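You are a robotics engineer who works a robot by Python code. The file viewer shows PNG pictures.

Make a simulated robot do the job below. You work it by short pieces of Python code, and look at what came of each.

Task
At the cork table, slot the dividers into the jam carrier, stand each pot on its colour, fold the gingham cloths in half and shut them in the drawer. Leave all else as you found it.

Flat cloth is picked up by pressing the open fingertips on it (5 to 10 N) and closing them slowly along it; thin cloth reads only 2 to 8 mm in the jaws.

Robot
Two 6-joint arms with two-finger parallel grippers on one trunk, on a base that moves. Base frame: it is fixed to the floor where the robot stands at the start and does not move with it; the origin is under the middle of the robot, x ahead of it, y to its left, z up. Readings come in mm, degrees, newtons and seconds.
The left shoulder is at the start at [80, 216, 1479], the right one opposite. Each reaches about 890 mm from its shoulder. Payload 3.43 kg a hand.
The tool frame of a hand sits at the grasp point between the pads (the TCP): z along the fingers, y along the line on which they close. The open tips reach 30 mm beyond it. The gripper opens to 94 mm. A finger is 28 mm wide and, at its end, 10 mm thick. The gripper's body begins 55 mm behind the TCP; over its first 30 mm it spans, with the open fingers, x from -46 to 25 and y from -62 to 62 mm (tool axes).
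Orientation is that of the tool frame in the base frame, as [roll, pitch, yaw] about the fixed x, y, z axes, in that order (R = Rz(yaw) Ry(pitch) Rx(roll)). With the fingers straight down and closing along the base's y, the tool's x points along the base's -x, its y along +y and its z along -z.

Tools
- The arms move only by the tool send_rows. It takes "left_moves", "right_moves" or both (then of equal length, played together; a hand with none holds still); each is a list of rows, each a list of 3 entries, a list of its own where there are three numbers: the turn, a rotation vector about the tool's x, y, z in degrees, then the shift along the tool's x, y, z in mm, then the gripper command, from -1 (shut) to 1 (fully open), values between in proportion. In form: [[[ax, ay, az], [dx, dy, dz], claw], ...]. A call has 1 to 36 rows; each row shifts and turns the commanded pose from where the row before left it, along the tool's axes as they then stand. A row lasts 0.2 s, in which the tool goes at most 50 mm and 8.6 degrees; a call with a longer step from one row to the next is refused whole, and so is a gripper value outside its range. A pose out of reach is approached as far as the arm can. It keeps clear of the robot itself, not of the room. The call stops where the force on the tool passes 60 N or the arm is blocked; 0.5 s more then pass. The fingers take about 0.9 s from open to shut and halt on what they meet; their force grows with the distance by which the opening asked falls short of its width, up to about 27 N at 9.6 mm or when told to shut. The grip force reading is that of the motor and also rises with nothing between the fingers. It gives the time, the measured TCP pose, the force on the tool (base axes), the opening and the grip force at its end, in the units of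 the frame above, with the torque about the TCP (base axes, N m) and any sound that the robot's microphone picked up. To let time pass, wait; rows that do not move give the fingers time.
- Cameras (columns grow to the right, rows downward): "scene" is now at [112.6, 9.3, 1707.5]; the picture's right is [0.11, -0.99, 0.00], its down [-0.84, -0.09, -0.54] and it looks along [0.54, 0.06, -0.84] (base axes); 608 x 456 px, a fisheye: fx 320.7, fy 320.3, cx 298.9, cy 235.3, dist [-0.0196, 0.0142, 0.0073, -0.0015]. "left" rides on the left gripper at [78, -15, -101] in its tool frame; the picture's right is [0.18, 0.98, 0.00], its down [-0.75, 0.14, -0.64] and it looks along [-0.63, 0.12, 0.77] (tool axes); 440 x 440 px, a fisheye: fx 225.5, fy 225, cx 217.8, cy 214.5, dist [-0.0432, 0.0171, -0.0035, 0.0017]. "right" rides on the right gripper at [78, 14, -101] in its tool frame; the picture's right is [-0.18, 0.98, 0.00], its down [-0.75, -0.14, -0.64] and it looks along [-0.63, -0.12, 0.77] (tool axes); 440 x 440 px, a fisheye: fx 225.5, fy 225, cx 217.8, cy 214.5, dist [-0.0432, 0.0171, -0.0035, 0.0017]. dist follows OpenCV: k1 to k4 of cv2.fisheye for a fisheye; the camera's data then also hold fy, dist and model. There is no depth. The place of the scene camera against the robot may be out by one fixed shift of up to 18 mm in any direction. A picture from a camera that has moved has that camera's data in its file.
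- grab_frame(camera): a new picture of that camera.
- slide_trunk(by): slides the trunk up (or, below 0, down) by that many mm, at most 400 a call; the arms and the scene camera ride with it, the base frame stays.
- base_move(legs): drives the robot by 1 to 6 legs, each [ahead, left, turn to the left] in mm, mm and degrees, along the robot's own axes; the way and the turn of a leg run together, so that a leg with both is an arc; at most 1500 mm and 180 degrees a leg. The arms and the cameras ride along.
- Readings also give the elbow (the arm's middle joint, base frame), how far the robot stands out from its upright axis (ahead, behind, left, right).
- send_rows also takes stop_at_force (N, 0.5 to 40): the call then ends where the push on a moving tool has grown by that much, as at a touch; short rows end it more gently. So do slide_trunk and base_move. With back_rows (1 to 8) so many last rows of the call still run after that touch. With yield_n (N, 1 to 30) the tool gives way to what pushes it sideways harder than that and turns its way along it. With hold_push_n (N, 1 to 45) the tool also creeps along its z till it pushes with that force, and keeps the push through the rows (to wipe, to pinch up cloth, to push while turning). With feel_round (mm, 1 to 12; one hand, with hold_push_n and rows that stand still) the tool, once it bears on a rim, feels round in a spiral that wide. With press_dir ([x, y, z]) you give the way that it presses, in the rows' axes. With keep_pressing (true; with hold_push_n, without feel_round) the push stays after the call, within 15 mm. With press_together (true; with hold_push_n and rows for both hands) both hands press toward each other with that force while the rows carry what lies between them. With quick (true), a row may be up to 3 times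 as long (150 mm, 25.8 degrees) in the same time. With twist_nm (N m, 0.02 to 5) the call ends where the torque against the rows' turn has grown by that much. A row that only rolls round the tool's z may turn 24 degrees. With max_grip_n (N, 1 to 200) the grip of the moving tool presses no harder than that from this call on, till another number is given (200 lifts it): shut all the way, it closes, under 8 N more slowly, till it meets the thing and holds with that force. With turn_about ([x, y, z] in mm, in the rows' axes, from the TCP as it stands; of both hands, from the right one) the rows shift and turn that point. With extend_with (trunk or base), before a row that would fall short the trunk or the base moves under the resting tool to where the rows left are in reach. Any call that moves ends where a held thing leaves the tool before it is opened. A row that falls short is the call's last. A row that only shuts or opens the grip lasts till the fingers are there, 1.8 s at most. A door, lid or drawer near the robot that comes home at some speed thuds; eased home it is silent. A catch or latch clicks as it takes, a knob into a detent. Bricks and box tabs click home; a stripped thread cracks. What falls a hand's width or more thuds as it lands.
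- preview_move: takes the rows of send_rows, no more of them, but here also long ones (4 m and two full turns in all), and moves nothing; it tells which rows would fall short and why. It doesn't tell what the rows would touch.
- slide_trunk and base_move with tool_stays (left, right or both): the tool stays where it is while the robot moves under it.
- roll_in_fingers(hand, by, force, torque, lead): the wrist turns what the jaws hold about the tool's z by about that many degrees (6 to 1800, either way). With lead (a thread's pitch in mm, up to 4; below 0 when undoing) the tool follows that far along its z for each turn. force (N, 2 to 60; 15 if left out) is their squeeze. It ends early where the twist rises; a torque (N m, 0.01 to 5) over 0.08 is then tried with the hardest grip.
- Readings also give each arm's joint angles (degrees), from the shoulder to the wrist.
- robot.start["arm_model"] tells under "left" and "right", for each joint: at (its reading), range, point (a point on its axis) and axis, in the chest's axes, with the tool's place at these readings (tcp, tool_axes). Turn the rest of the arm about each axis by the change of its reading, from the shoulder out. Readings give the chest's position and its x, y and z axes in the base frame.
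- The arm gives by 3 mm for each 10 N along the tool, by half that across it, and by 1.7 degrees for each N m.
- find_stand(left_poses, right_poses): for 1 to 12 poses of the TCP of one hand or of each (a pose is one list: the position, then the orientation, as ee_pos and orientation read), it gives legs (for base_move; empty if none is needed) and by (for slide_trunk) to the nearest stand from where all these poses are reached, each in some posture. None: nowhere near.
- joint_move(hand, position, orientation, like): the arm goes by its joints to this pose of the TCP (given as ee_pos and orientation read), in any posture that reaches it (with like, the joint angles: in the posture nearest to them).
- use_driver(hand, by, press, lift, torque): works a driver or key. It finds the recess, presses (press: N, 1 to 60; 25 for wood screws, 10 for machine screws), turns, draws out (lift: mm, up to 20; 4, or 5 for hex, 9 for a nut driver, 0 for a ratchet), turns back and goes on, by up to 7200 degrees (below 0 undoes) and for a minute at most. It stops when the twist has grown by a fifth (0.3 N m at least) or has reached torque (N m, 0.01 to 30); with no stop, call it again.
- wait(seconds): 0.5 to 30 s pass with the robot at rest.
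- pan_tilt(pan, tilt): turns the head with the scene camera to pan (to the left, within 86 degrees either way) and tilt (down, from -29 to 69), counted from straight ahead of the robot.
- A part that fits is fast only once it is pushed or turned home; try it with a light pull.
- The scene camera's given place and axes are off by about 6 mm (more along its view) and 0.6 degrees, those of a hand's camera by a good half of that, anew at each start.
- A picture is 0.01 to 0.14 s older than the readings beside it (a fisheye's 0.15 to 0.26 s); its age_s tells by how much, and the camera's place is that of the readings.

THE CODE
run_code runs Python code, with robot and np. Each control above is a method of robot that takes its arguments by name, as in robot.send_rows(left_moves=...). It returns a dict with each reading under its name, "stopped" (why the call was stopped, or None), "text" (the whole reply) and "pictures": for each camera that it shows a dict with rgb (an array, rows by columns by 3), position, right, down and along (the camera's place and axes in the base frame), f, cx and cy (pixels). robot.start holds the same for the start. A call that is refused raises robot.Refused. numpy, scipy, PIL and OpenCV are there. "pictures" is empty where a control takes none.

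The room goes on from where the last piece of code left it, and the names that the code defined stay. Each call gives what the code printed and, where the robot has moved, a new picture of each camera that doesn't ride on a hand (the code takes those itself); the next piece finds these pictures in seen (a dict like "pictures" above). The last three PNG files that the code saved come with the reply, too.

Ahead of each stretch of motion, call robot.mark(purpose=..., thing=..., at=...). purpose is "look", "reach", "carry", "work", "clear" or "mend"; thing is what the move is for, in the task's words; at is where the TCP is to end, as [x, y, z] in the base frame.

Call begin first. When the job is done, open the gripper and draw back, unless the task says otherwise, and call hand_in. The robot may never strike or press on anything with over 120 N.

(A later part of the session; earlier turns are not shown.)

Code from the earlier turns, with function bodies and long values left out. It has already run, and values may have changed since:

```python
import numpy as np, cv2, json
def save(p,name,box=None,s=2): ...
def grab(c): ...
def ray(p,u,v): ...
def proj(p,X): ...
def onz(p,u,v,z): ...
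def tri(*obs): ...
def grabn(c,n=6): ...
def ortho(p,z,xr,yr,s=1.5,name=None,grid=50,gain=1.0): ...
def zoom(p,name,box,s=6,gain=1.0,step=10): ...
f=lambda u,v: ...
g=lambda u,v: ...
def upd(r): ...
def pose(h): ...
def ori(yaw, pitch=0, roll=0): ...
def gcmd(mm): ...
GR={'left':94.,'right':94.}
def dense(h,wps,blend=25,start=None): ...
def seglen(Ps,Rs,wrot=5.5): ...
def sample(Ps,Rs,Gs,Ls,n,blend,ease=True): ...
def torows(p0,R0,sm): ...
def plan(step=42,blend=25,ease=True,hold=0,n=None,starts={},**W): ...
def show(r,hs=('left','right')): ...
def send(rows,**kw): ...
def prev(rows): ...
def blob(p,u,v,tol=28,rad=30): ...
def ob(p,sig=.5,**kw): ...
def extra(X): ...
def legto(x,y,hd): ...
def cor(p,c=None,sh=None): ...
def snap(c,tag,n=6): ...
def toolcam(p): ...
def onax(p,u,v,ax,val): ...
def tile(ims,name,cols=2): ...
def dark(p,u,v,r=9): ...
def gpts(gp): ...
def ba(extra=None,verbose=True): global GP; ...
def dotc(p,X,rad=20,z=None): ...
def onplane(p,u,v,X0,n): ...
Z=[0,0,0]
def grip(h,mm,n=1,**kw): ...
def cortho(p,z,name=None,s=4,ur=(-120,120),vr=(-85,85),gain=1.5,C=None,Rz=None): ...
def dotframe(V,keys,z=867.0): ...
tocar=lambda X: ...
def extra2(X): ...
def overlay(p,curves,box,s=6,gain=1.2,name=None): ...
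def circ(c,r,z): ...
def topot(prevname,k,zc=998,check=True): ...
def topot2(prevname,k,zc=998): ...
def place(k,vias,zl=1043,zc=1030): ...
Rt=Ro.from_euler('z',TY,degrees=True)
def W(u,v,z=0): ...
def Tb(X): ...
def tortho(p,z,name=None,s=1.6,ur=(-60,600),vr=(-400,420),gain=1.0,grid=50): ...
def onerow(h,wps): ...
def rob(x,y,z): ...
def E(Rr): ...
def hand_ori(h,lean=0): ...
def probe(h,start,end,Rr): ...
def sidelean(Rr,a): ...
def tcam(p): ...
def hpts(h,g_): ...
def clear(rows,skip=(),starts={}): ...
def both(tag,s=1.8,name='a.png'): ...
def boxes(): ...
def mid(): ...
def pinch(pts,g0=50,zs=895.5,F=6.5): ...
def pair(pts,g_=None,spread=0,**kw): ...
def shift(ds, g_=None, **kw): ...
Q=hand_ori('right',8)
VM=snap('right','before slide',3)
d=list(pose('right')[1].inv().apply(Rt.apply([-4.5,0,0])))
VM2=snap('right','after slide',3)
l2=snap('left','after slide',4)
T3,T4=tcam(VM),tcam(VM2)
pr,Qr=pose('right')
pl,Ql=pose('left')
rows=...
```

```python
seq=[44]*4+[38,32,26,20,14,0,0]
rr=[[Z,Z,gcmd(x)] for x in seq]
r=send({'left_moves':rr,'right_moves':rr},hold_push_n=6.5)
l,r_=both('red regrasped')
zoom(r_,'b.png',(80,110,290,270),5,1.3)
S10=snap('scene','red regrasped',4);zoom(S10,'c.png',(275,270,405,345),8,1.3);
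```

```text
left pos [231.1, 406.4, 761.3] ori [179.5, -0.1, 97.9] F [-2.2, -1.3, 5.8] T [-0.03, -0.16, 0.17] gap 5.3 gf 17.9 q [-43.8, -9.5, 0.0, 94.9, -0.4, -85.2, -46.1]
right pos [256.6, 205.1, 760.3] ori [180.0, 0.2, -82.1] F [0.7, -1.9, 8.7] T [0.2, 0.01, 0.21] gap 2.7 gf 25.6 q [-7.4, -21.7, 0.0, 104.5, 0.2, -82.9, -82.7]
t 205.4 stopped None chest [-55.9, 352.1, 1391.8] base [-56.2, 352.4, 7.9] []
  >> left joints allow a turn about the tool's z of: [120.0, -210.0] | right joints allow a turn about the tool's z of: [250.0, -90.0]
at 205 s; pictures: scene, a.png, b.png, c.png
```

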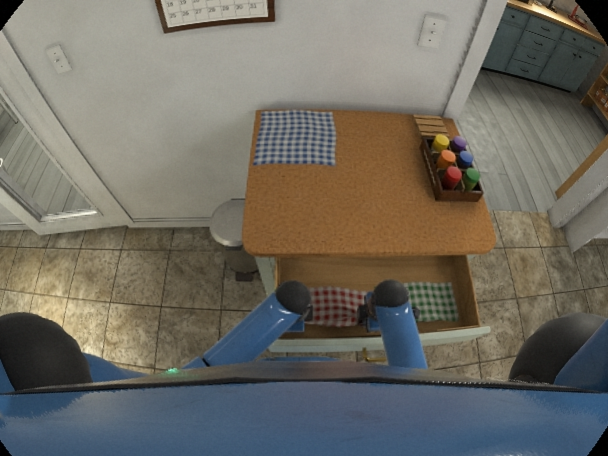

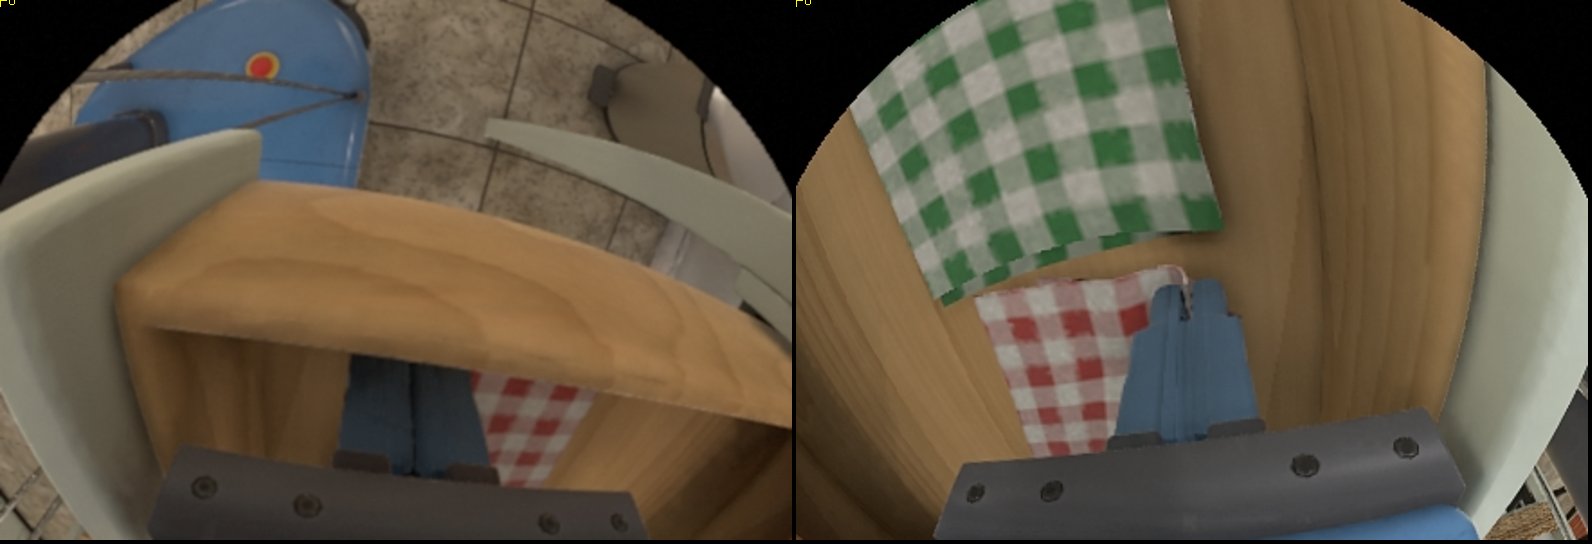

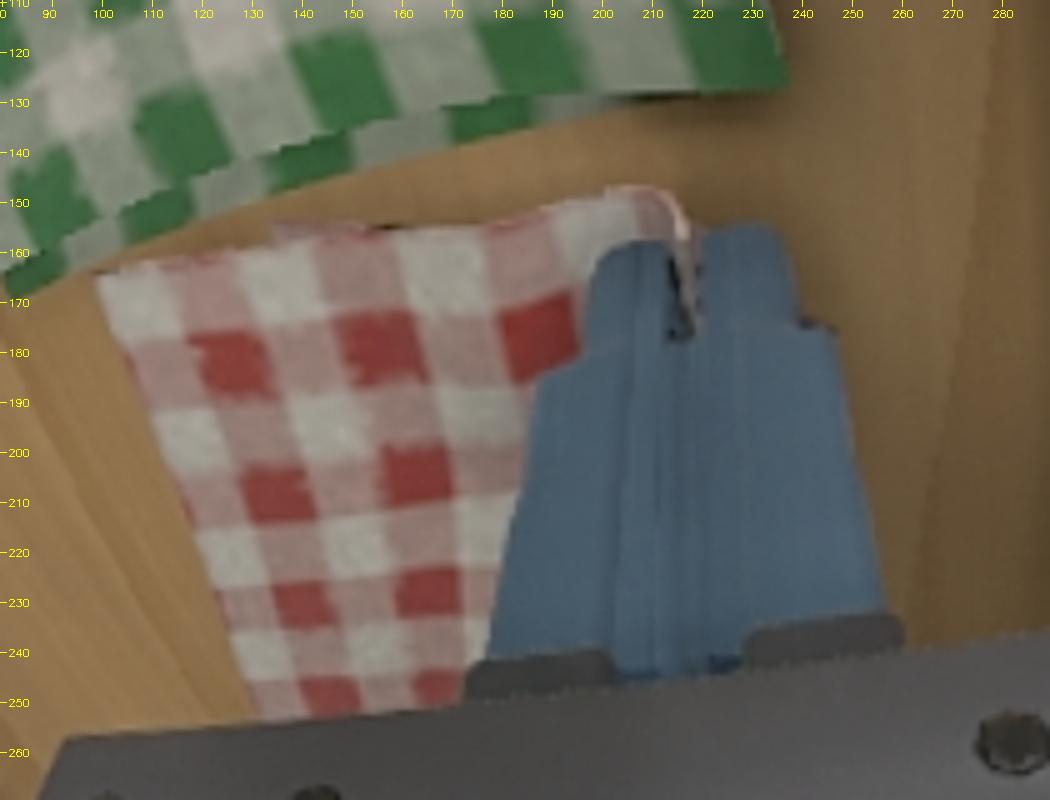

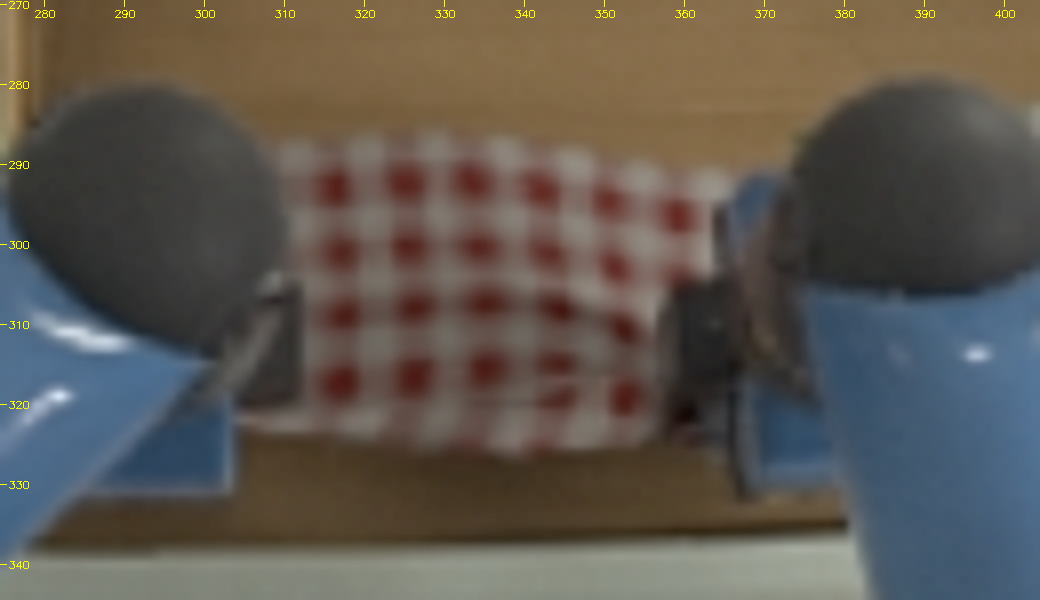

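```python
robot.mark(purpose='mend',thing='red cloth',at=list(W(-60,28,885)))
rr=[[Z,[0,0,-3],-1],[Z,[0,0,-4],-1]]
r=send({'left_moves':rr,'right_moves':rr})
if min(r['left_gripper_force'],r['right_gripper_force'])>15 and min(r['left_finger_gap'],r['right_finger_gap'])>1:
    rows=shift([(5,0,25),(55,0,105),(85,0,120)],0,step=16,blend=15);prev(rows);clear(rows)
    r=send(rows);print(mid())
l,r_=both('red rehung',2.0)
S10=snap('scene','red rehung',4);zoom(S10,'c.png',(270,245,400,335),8,1.3);
```

```text
left pos [232.1, 407.1, 765.0] ori [179.7, -0.3, 97.9] F [-2.4, -1.3, -1.1] T [0.12, -0.07, 0.05] gap 2.7 gf 11.3 q [-43.7, -9.4, 0.0, 95.6, -0.4, -86.1, -46.2]
right pos [256.8, 205.3, 765.3] ori [179.9, 0.1, -82.1] F [0.6, -0.2, 1.9] T [0.08, 0.04, 0.14] gap 2.7 gf 25.4 q [-7.4, -21.9, 0.0, 105.6, 0.1, -83.8, -82.7]
t 206.7 stopped None chest [-55.0, 352.2, 1391.8] base [-56.3, 352.4, 7.9] []
  >> left joints allow a turn about the tool's z of: [120.0, -210.0] | right joints allow a turn about the tool's z of: [250.0, -90.0]
at 207 s; pictures: scene, a.png, c.png
```

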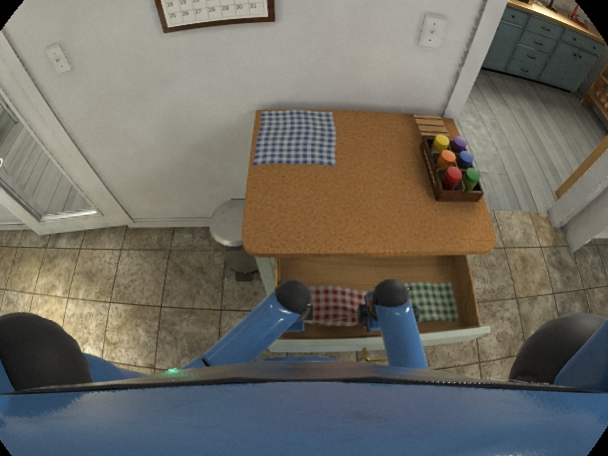

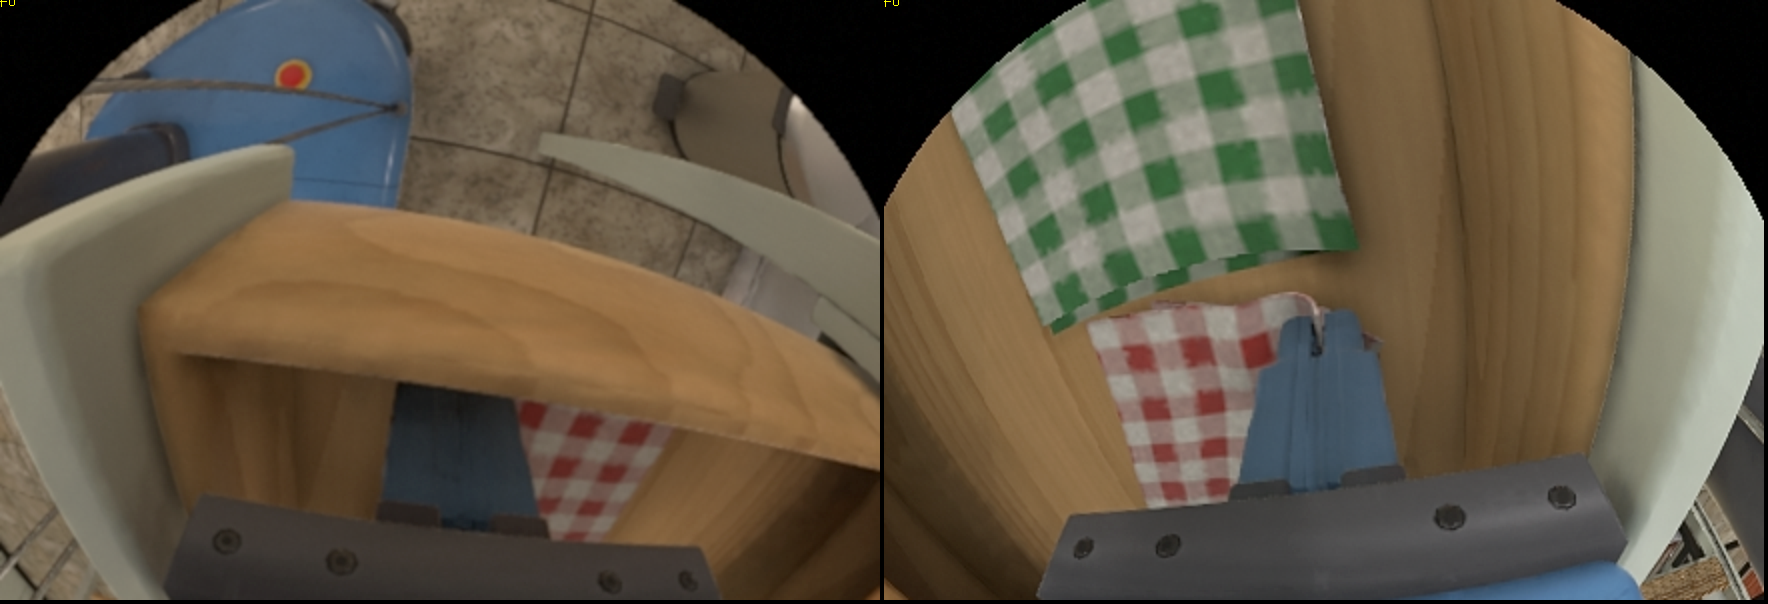

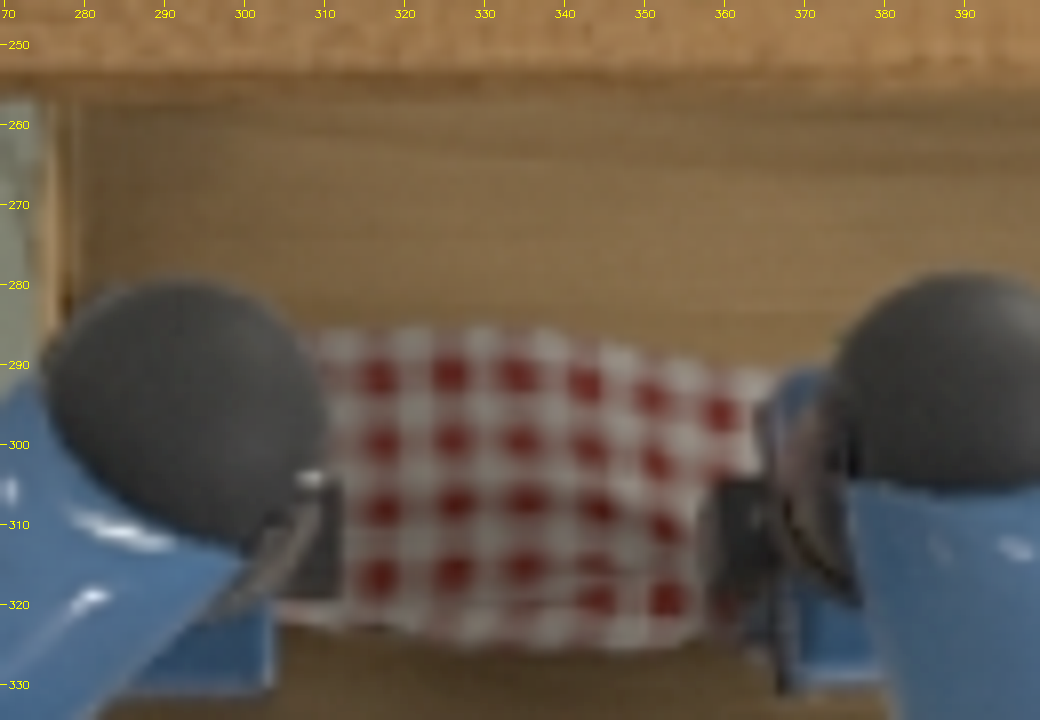

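```python
rows=shift([(3,0,25),(45,0,110),(75,0,128)],0,step=16,blend=15);prev(rows);clear(rows)
r=send(rows);print(mid())
l,r_=both('red rehung',2.0)
S10=snap('scene','red rehung',4);zoom(S10,'c.png',(270,245,400,335),8,1.3)
tile([zoom(l,None,(170,80,290,200),6,1.4),zoom(r_,None,(160,80,280,200),6,1.4)],'b.png')
```

```text
every row is in reach
left {'front': (17.5, 1), 'boxfront': (9.8, 1), 'sideL': (14.3, 1), 'floor': (7.1, 1)}
right {'front': (14.0, 1), 'boxfront': (7.5, 1), 'floor': (7.5, 1)}
left pos [307.0, 417.6, 891.8] ori [179.7, -0.3, 97.9] F [-1.4, -0.9, -0.2] T [0.03, -0.13, 0.08] gap 2.7 gf 11.0 q [-35.0, 0.1, 0.0, 108.7, -0.4, -108.7, -55.0]
right pos [332.2, 215.9, 892.8] ori [179.9, 0.1, -82.1] F [0.1, -1.0, -0.2] T [0.0, -0.11, 0.23] gap 2.5 gf 25.9 q [-5.5, -9.8, 0.0, 119.0, 0.1, -109.3, -84.5]
t 209.6 stopped None chest [-55.1, 352.2, 1391.8] base [-56.3, 352.4, 7.9] []
  >> left joints allow a turn about the tool's z of: [110.0, -220.0] | right joints allow a turn about the tool's z of: [250.0, -80.0]
[-70.8 130.  892.3]
at 211 s; pictures: scene, a.png, c.png, b.png
```

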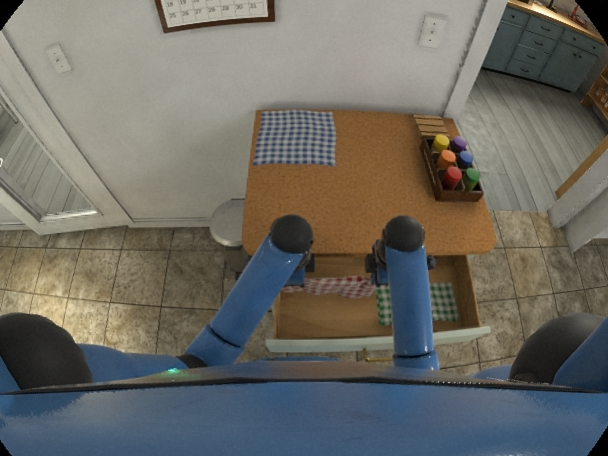

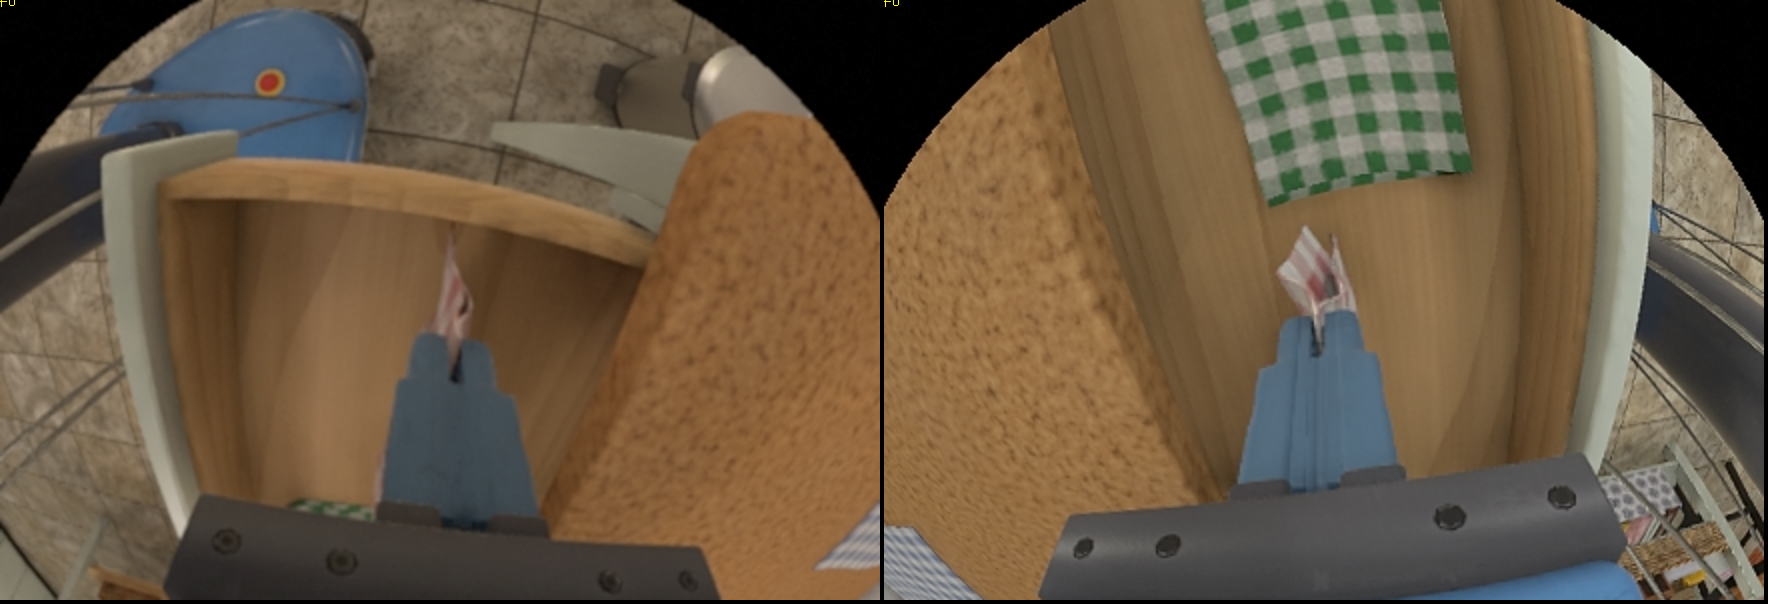

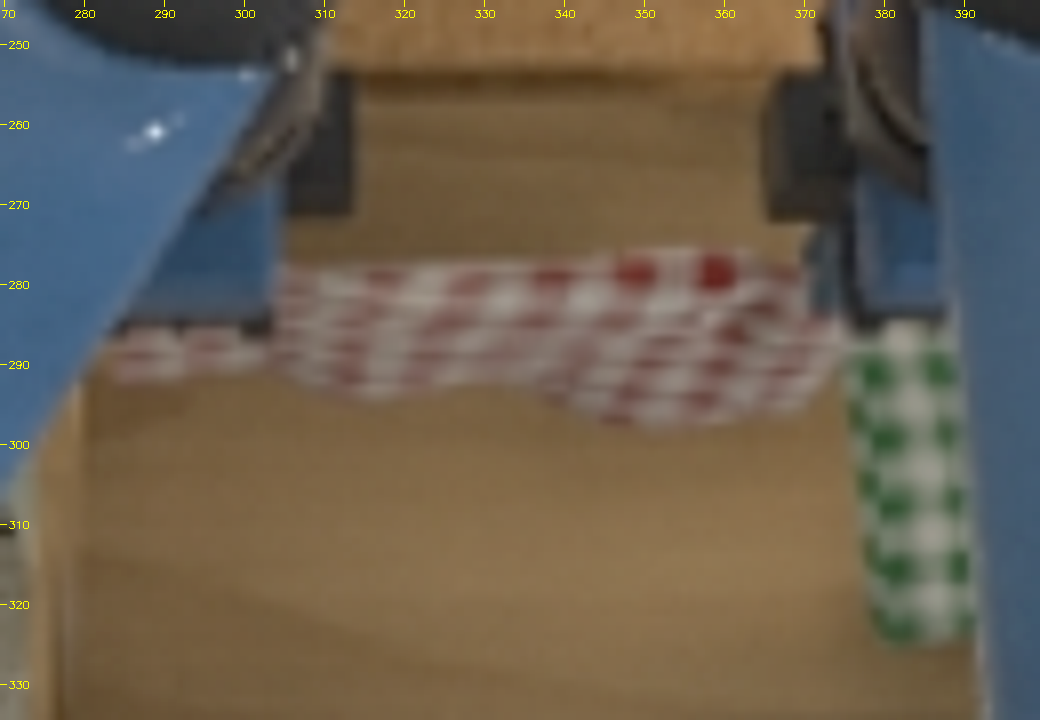

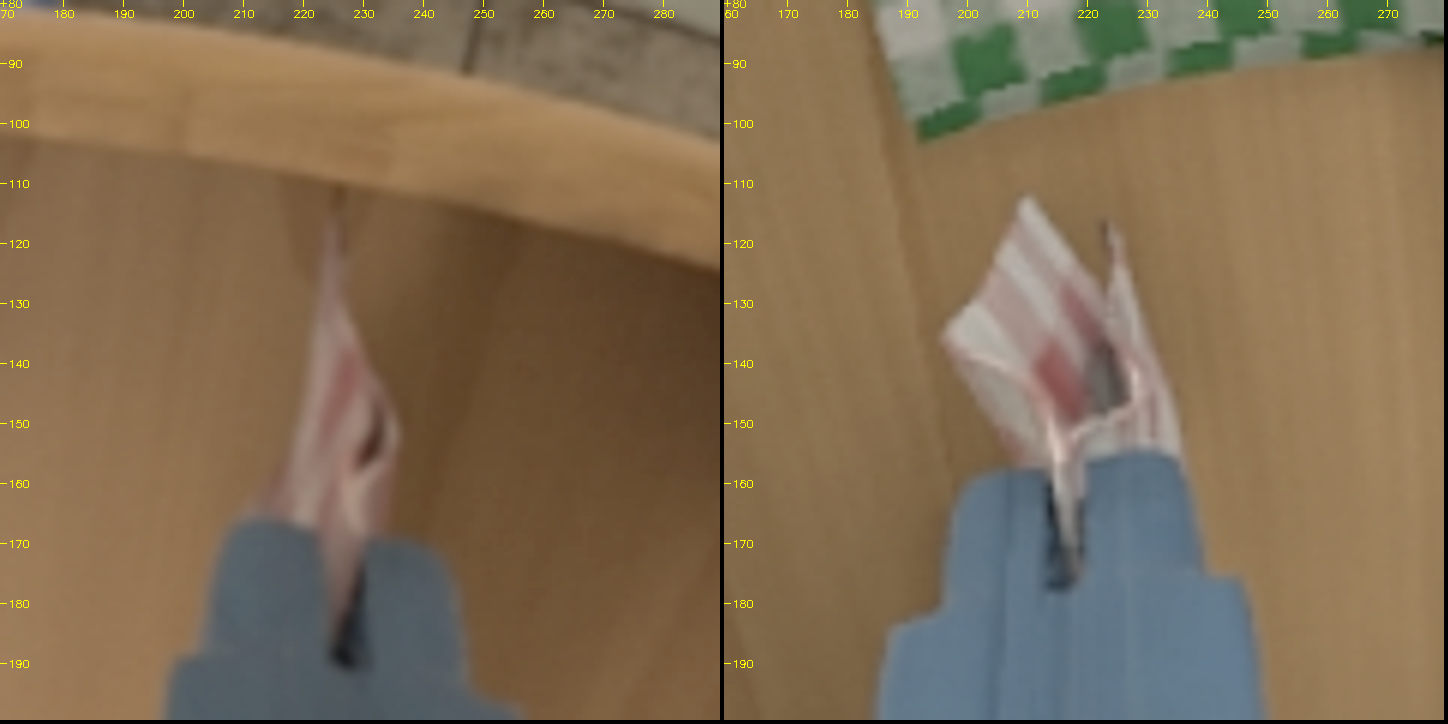

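```python
m=mid()
rows=shift([np.array(q)-[m[0],0,m[2]] for q in[(-24,0,893),(-30,0,872),(-80,0,849),(-150,0,768)]],0,step=12,blend=7)
prev(rows);clear(rows)
robot.mark(purpose='mend',thing='red cloth',at=list(W(-150,28,768)))
r=send(rows);print(mid())
l,r_=both('red relaid',2.0)
S10=snap('scene','red relaid',4);zoom(S10,'c.png',(275,270,405,345),8,1.3)
zoom(r_,'b.png',(70,110,290,270),5,1.3);
```

```text
every row is in reach
left {'top': (14.7, 5), 'sideL': (14.9, 22), 'floor': (8.4, 22), 'front': (13.8, 22), 'boxfront': (7.7, 22)}
right {'top': (18.4, 5), 'floor': (9.5, 22), 'front': (10.8, 22), 'boxfront': (7.7, 22)}
left pos [227.8, 406.0, 767.9] ori [179.7, -0.3, 97.9] F [-0.8, -0.3, 0.3] T [0.02, -0.04, 0.4] gap 2.7 gf 10.8 q [-44.4, -9.9, 0.0, 96.6, -0.4, -86.6, -45.5]
right pos [253.2, 204.8, 769.2] ori [179.9, 0.1, -82.1] F [1.9, -1.6, 2.1] T [0.09, 0.26, 0.13] gap 2.7 gf 26.0 q [-7.6, -22.5, 0.0, 106.8, 0.1, -84.3, -82.5]
t 215.9 stopped None chest [-55.0, 352.2, 1391.8] base [-56.3, 352.4, 7.9] []
  >> left joints allow a turn about the tool's z of: [120.0, -210.0] | right joints allow a turn about the tool's z of: [250.0, -90.0]
[-150.7  129.9  768.5]
at 216 s; pictures: scene, a.png, c.png, b.png
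```

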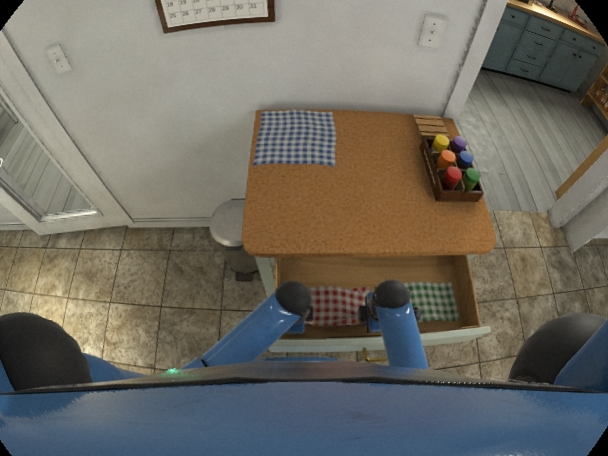

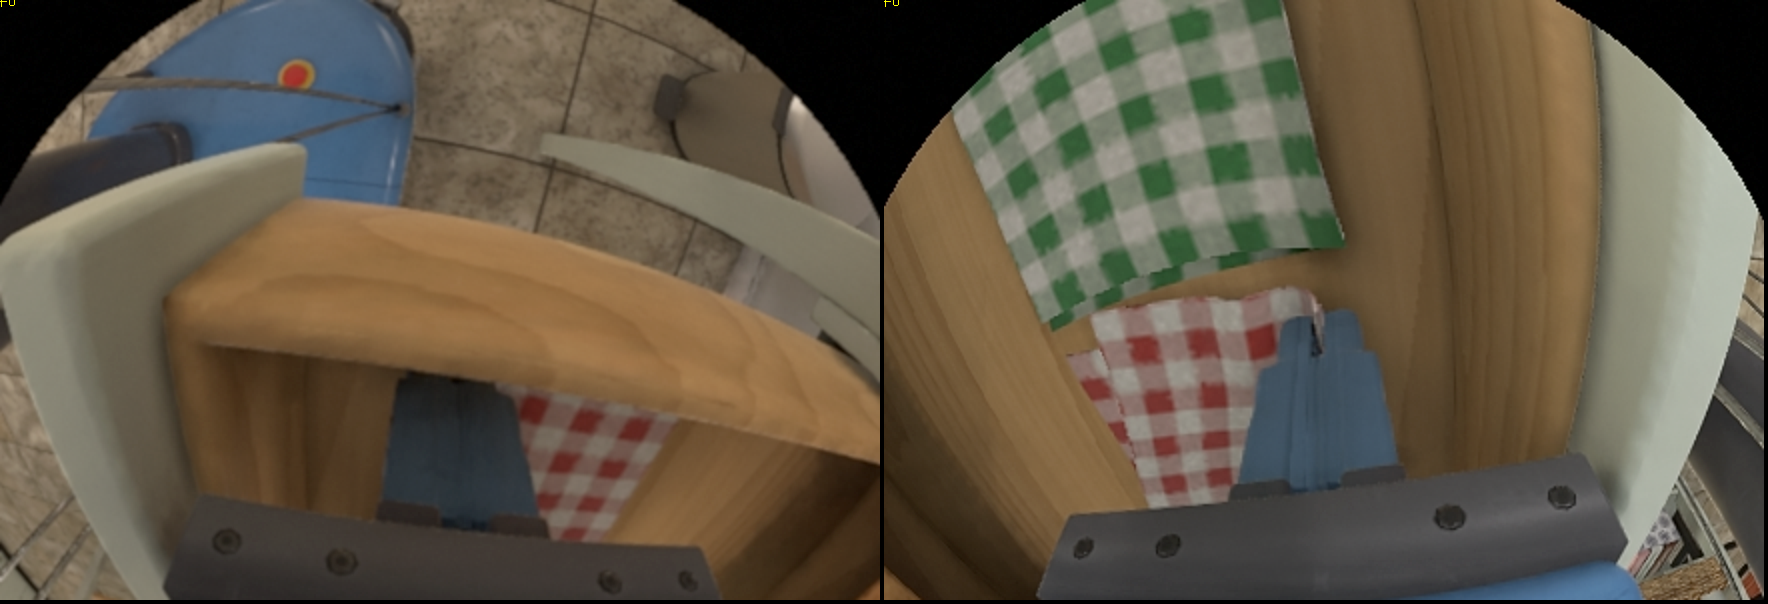

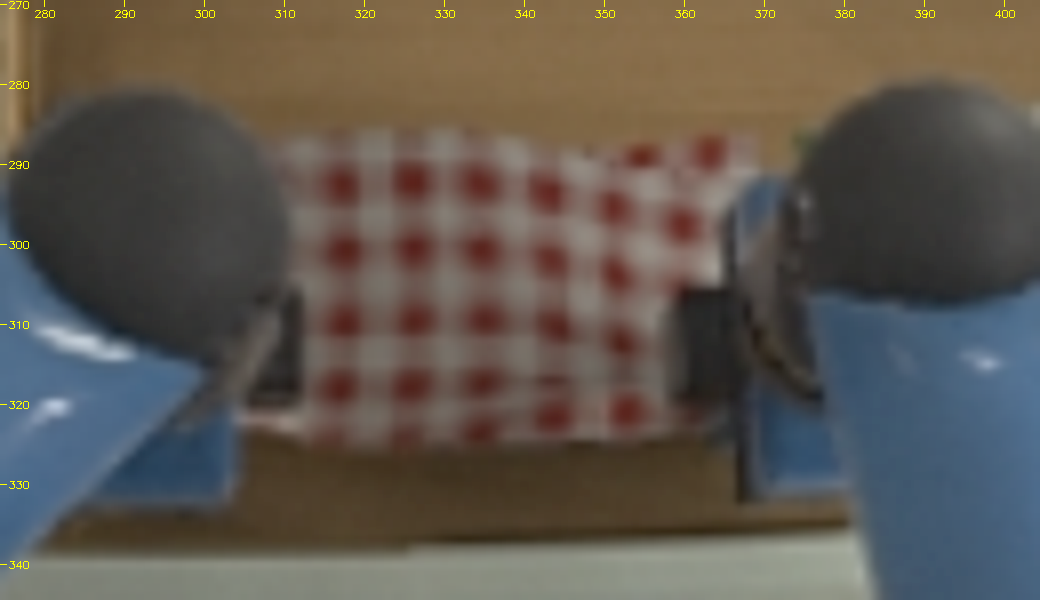

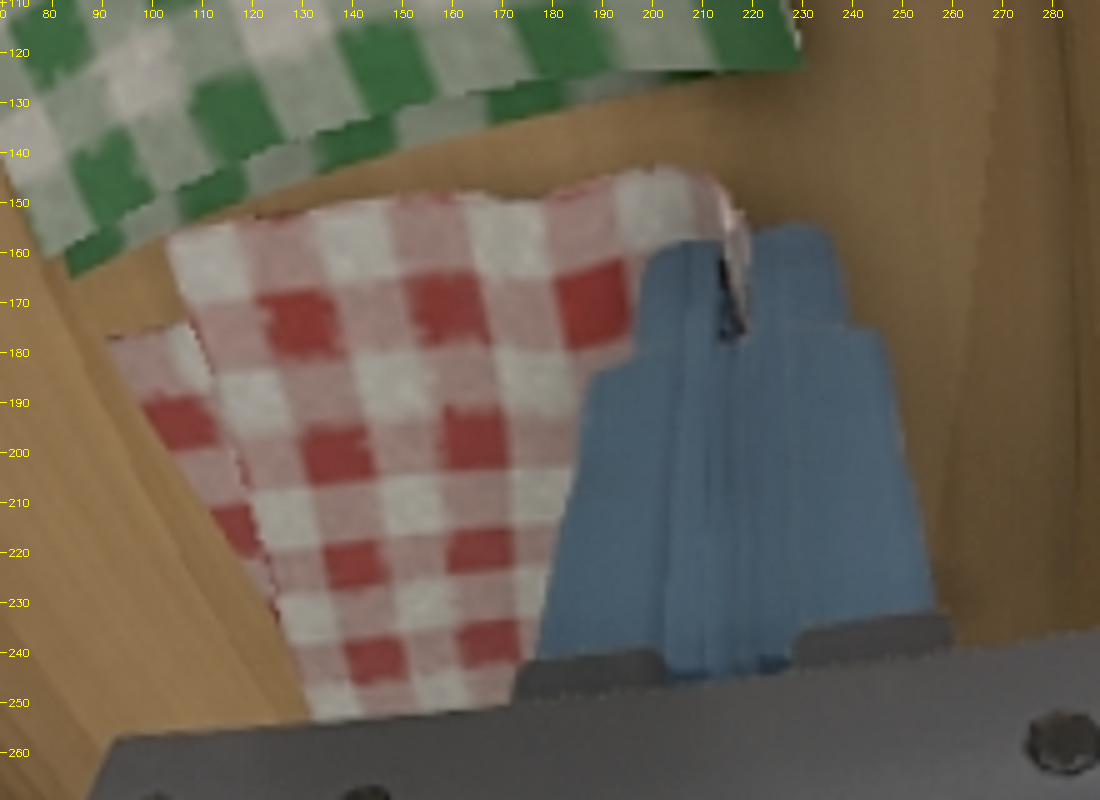

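```python
robot.mark(purpose='clear',thing='red cloth',at=list(W(-135,28,850)))
rr=[[Z,Z,gcmd(38)]]
r=send({'left_moves':rr,'right_moves':rr})
rows=shift([(1,0,30,38),(20,0,85,38)],step=25,blend=10);clear(rows)
r=send(rows)
l,r_=both('red done',2.0)
tile([tortho(l,732,None,2.6,(-210,0),(-30,280),gain=1.3,grid=25),tortho(r_,732,None,2.6,(-210,0),(-100,210),gain=1.3,grid=25)],'b.png')
S10=snap('scene','red done',4);zoom(S10,'c.png',(275,270,405,345),8,1.3);
```

```text
left pos [228.2, 405.9, 767.7] ori [179.7, -0.3, 97.9] F [-1.0, 0.2, 0.2] T [-0.04, -0.05, 0.41] gap 37.7 gf 0.1 q [-44.3, -9.9, 0.0, 96.5, -0.4, -86.6, -45.5]
right pos [253.2, 204.7, 768.5] ori [179.9, 0.1, -82.1] F [1.4, -1.4, 1.0] T [0.1, 0.23, 0.11] gap 37.7 gf 0.0 q [-7.5, -22.5, 0.0, 106.7, 0.1, -84.2, -82.6]
t 216.9 stopped None chest [-55.0, 352.2, 1391.8] base [-56.3, 352.4, 7.9] []
  >> left joints allow a turn about the tool's z of: [120.0, -210.0] | right joints allow a turn about the tool's z of: [250.0, -90.0]
left {'front': (13.4, 1), 'boxfront': (9.3, 1), 'sideL': (16.3, 1), 'floor': (10.4, 1)}
right {'front': (10.3, 1), 'boxfront': (9.5, 1), 'floor': (11.3, 1), 'postL': (39.4, 1)}
left pos [248.3, 408.8, 852.9] ori [179.7, -0.3, 97.9] F [-1.7, -0.6, -0.5] T [0.11, -0.17, 0.05] gap 37.7 gf 0.2 q [-41.6, -8.1, 0.0, 110.2, -0.4, -102.0, -48.3]
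right pos [272.9, 207.1, 854.0] ori [179.9, 0.1, -82.1] F [-0.9, -0.7, 0.1] T [0.06, -0.27, 0.17] gap 37.7 gf 0.1 q [-6.8, -20.5, 0.0, 120.7, 0.1, -100.3, -83.3]
t 218.5 stopped None chest [-54.9, 352.2, 1391.8] base [-56.3, 352.4, 7.9] []
  >> left joints allow a turn about the tool's z of: [120.0, -220.0] | right joints allow a turn about the tool's z of: [250.0, -80.0]
at 219 s; pictures: scene, a.png, b.png, c.png
```

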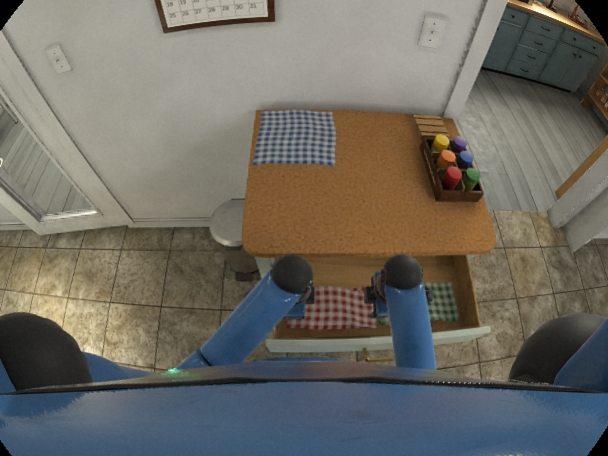

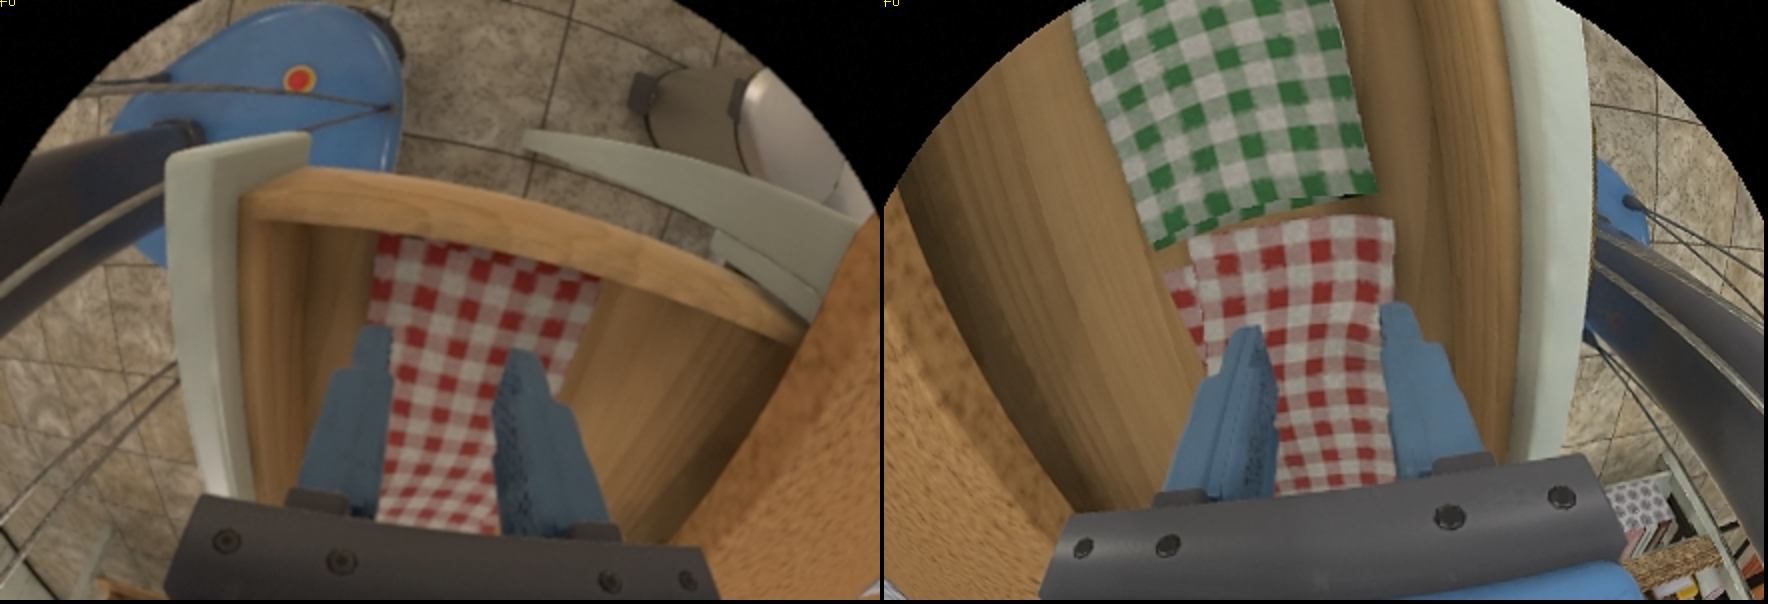

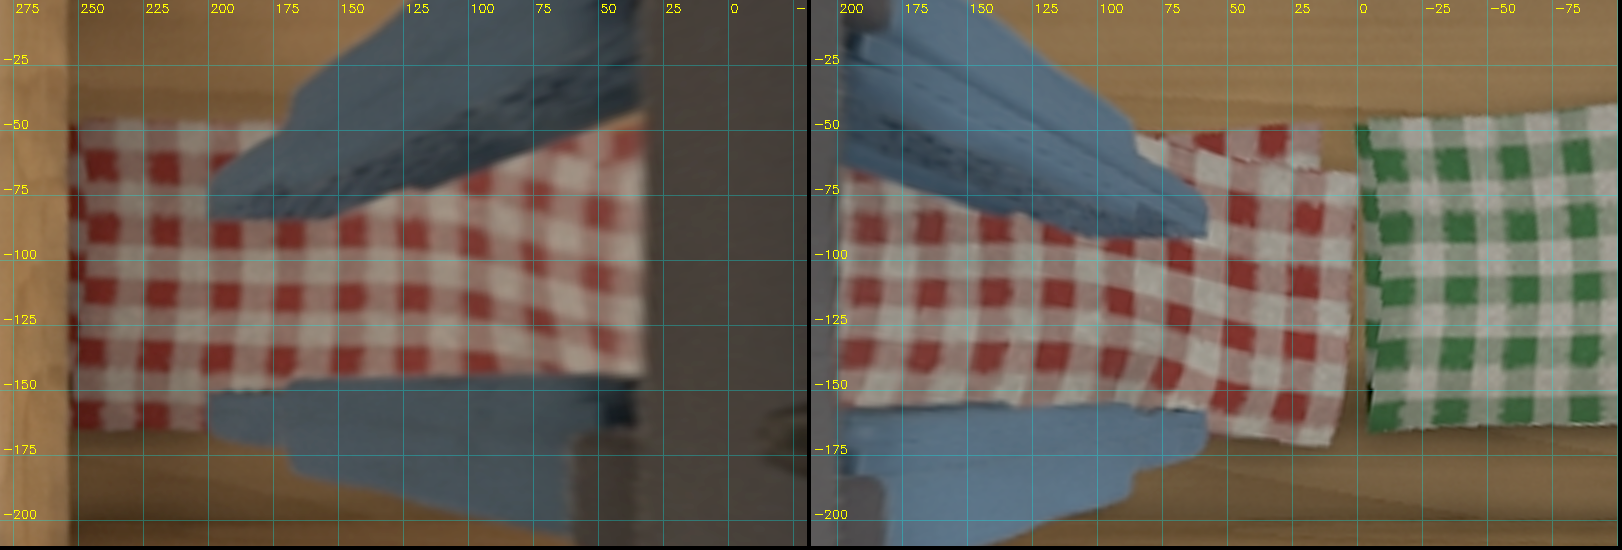

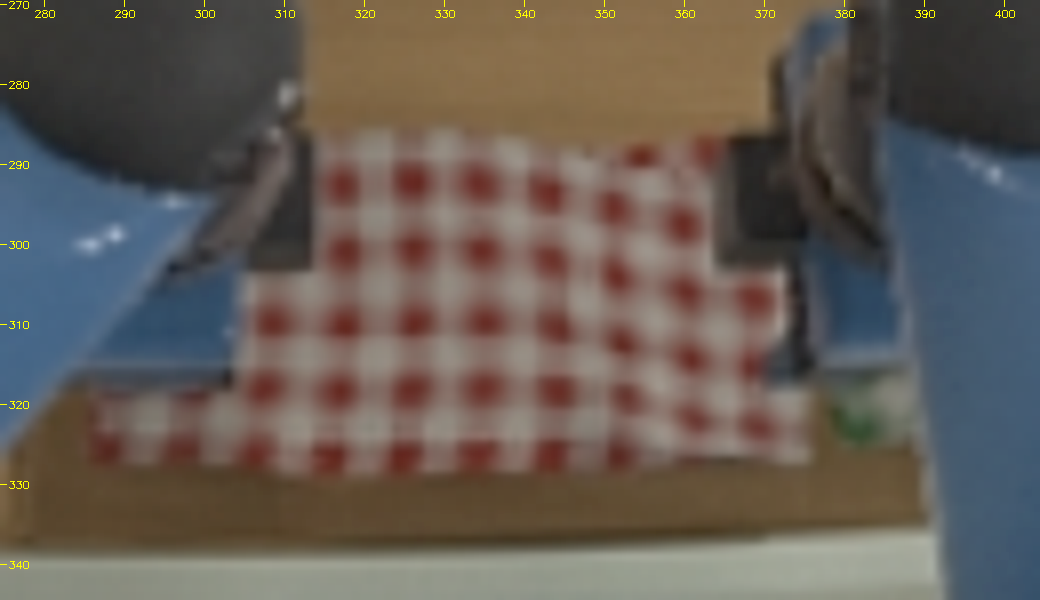

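```python
QL,QR=hand_ori('left',25),hand_ori('right',25)
def tipto(u,v,z,Q,h):
    y=-6 if Rt.inv().apply(Q.apply([0,1,0]))[0]>0 else 6
    return W(u,v,z)-Q.apply([0,y,29.6])
pl,_=pose('left');pr,_=pose('right')
wl=[(W(-85,245,918),hand_ori('left',6),20),(W(200,305,925),QL,0),(tipto(313,320,878,QL,'left'),QL,0),(tipto(313,320,868,QL,'left'),QL,0)]
wr=[(W(-85,48,918),hand_ori('right',6),20),(W(200,115,925),QR,0),(tipto(311,130,878,QR,'right'),QR,0),(tipto(311,130,868,QR,'right'),QR,0)]
rows=plan(left=wl,right=wr,step=40,blend=15);prev(rows);clear(rows)
robot.mark(purpose='reach',thing='blue cloth',at=list(wr[-1][0]))
r=send(rows)
if r['stopped'] is None:
    rr=[[Z,Z,-1]]*6
    r=send({'left_moves':rr,'right_moves':rr},hold_push_n=7)
    print(Tb(pose('left')[0]),Tb(pose('right')[0]));print([x for x in r['text'].split('\n') if 'mean' in x])
l,r_=both('blue touched')
```

```text
every row is in reach
left {'sideL': (26.2, 1), 'top': (5.4, 15)}
right {'top': (5.4, 15)}
left pos [665.5, 558.4, 896.1] ori [155.2, -0.1, 98.0] F [-1.1, -0.9, -0.4] T [0.04, -0.06, 0.23] gap 0.0 gf 20.8 q [-10.8, 43.0, 0.0, 40.9, -5.4, -59.7, -77.3]
right pos [689.6, 371.9, 896.8] ori [-155.0, 0.0, -81.8] F [-0.4, 0.7, 2.5] T [-0.17, 0.05, -0.1] gap 0.0 gf 21.1 q [-13.1, 44.0, 0.0, 39.2, -6.3, -58.9, -75.2]
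t 222.0 stopped None chest [-55.3, 352.0, 1391.8] base [-56.3, 352.4, 7.9] []
  >> left joints allow a turn about the tool's z of: [90.0, -250.0] | right joints allow a turn about the tool's z of: [240.0, -90.0]
left pos [667.0, 559.0, 892.8] ori [155.1, -0.1, 98.0] F [-2.3, -1.3, 5.1] T [0.22, -0.06, 0.29] gap 0.0 gf 20.5 q [-10.7, 44.2, 0.0, 37.9, -5.5, -57.9, -77.2]
right pos [690.8, 372.5, 893.2] ori [-154.9, 0.0, -81.8] F [1.6, -0.7, 5.3] T [0.04, 0.17, 0.04] gap 0.0 gf 21.4 q [-13.1, 45.2, 0.0, 36.1, -6.4, -57.0, -75.0]
t 223.4 stopped None chest [-56.8, 352.0, 1391.9] base [-56.3, 352.4, 7.9] []
  >> left joints allow a turn about the tool's z of: [90.0, -250.0] | right joints allow a turn about the tool's z of: [240.0, -90.0]
[307.3 320.9 892.8] [304.6 132.9 893.2]
['left_mean force: [-2.14, -1.3, 3.24]', 'right_mean force: [0.08, -0.31, 3.73]']
at 223 s; pictures: scene, a.png
```

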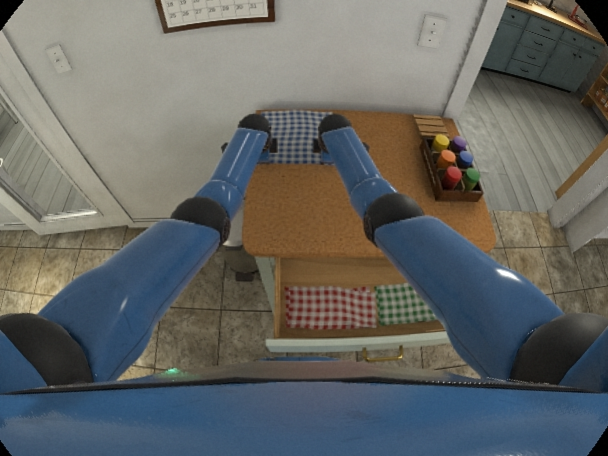

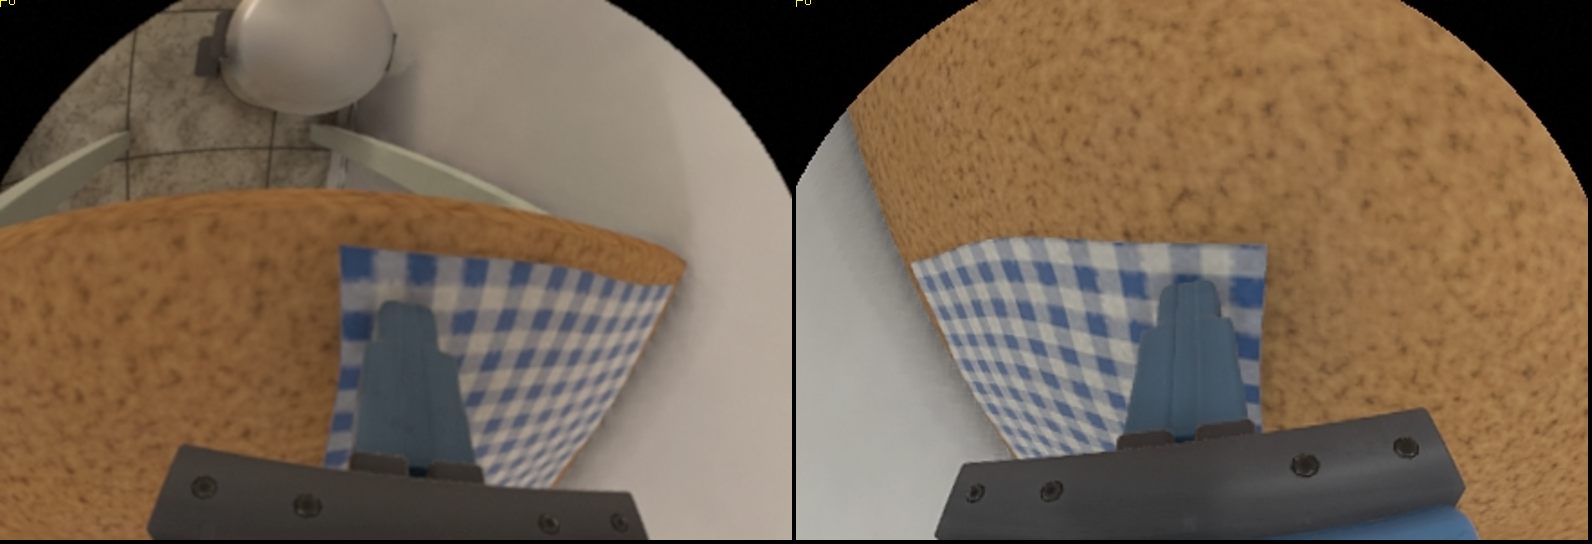

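```python
print(Tb(pose('left')[0]),Tb(pose('right')[0]),GR)
```

```text
[307.3 320.9 892.8] [304.6 132.9 893.2] {'left': 0, 'right': 0}
at 223 s; pictures: none, as the robot has not moved
```

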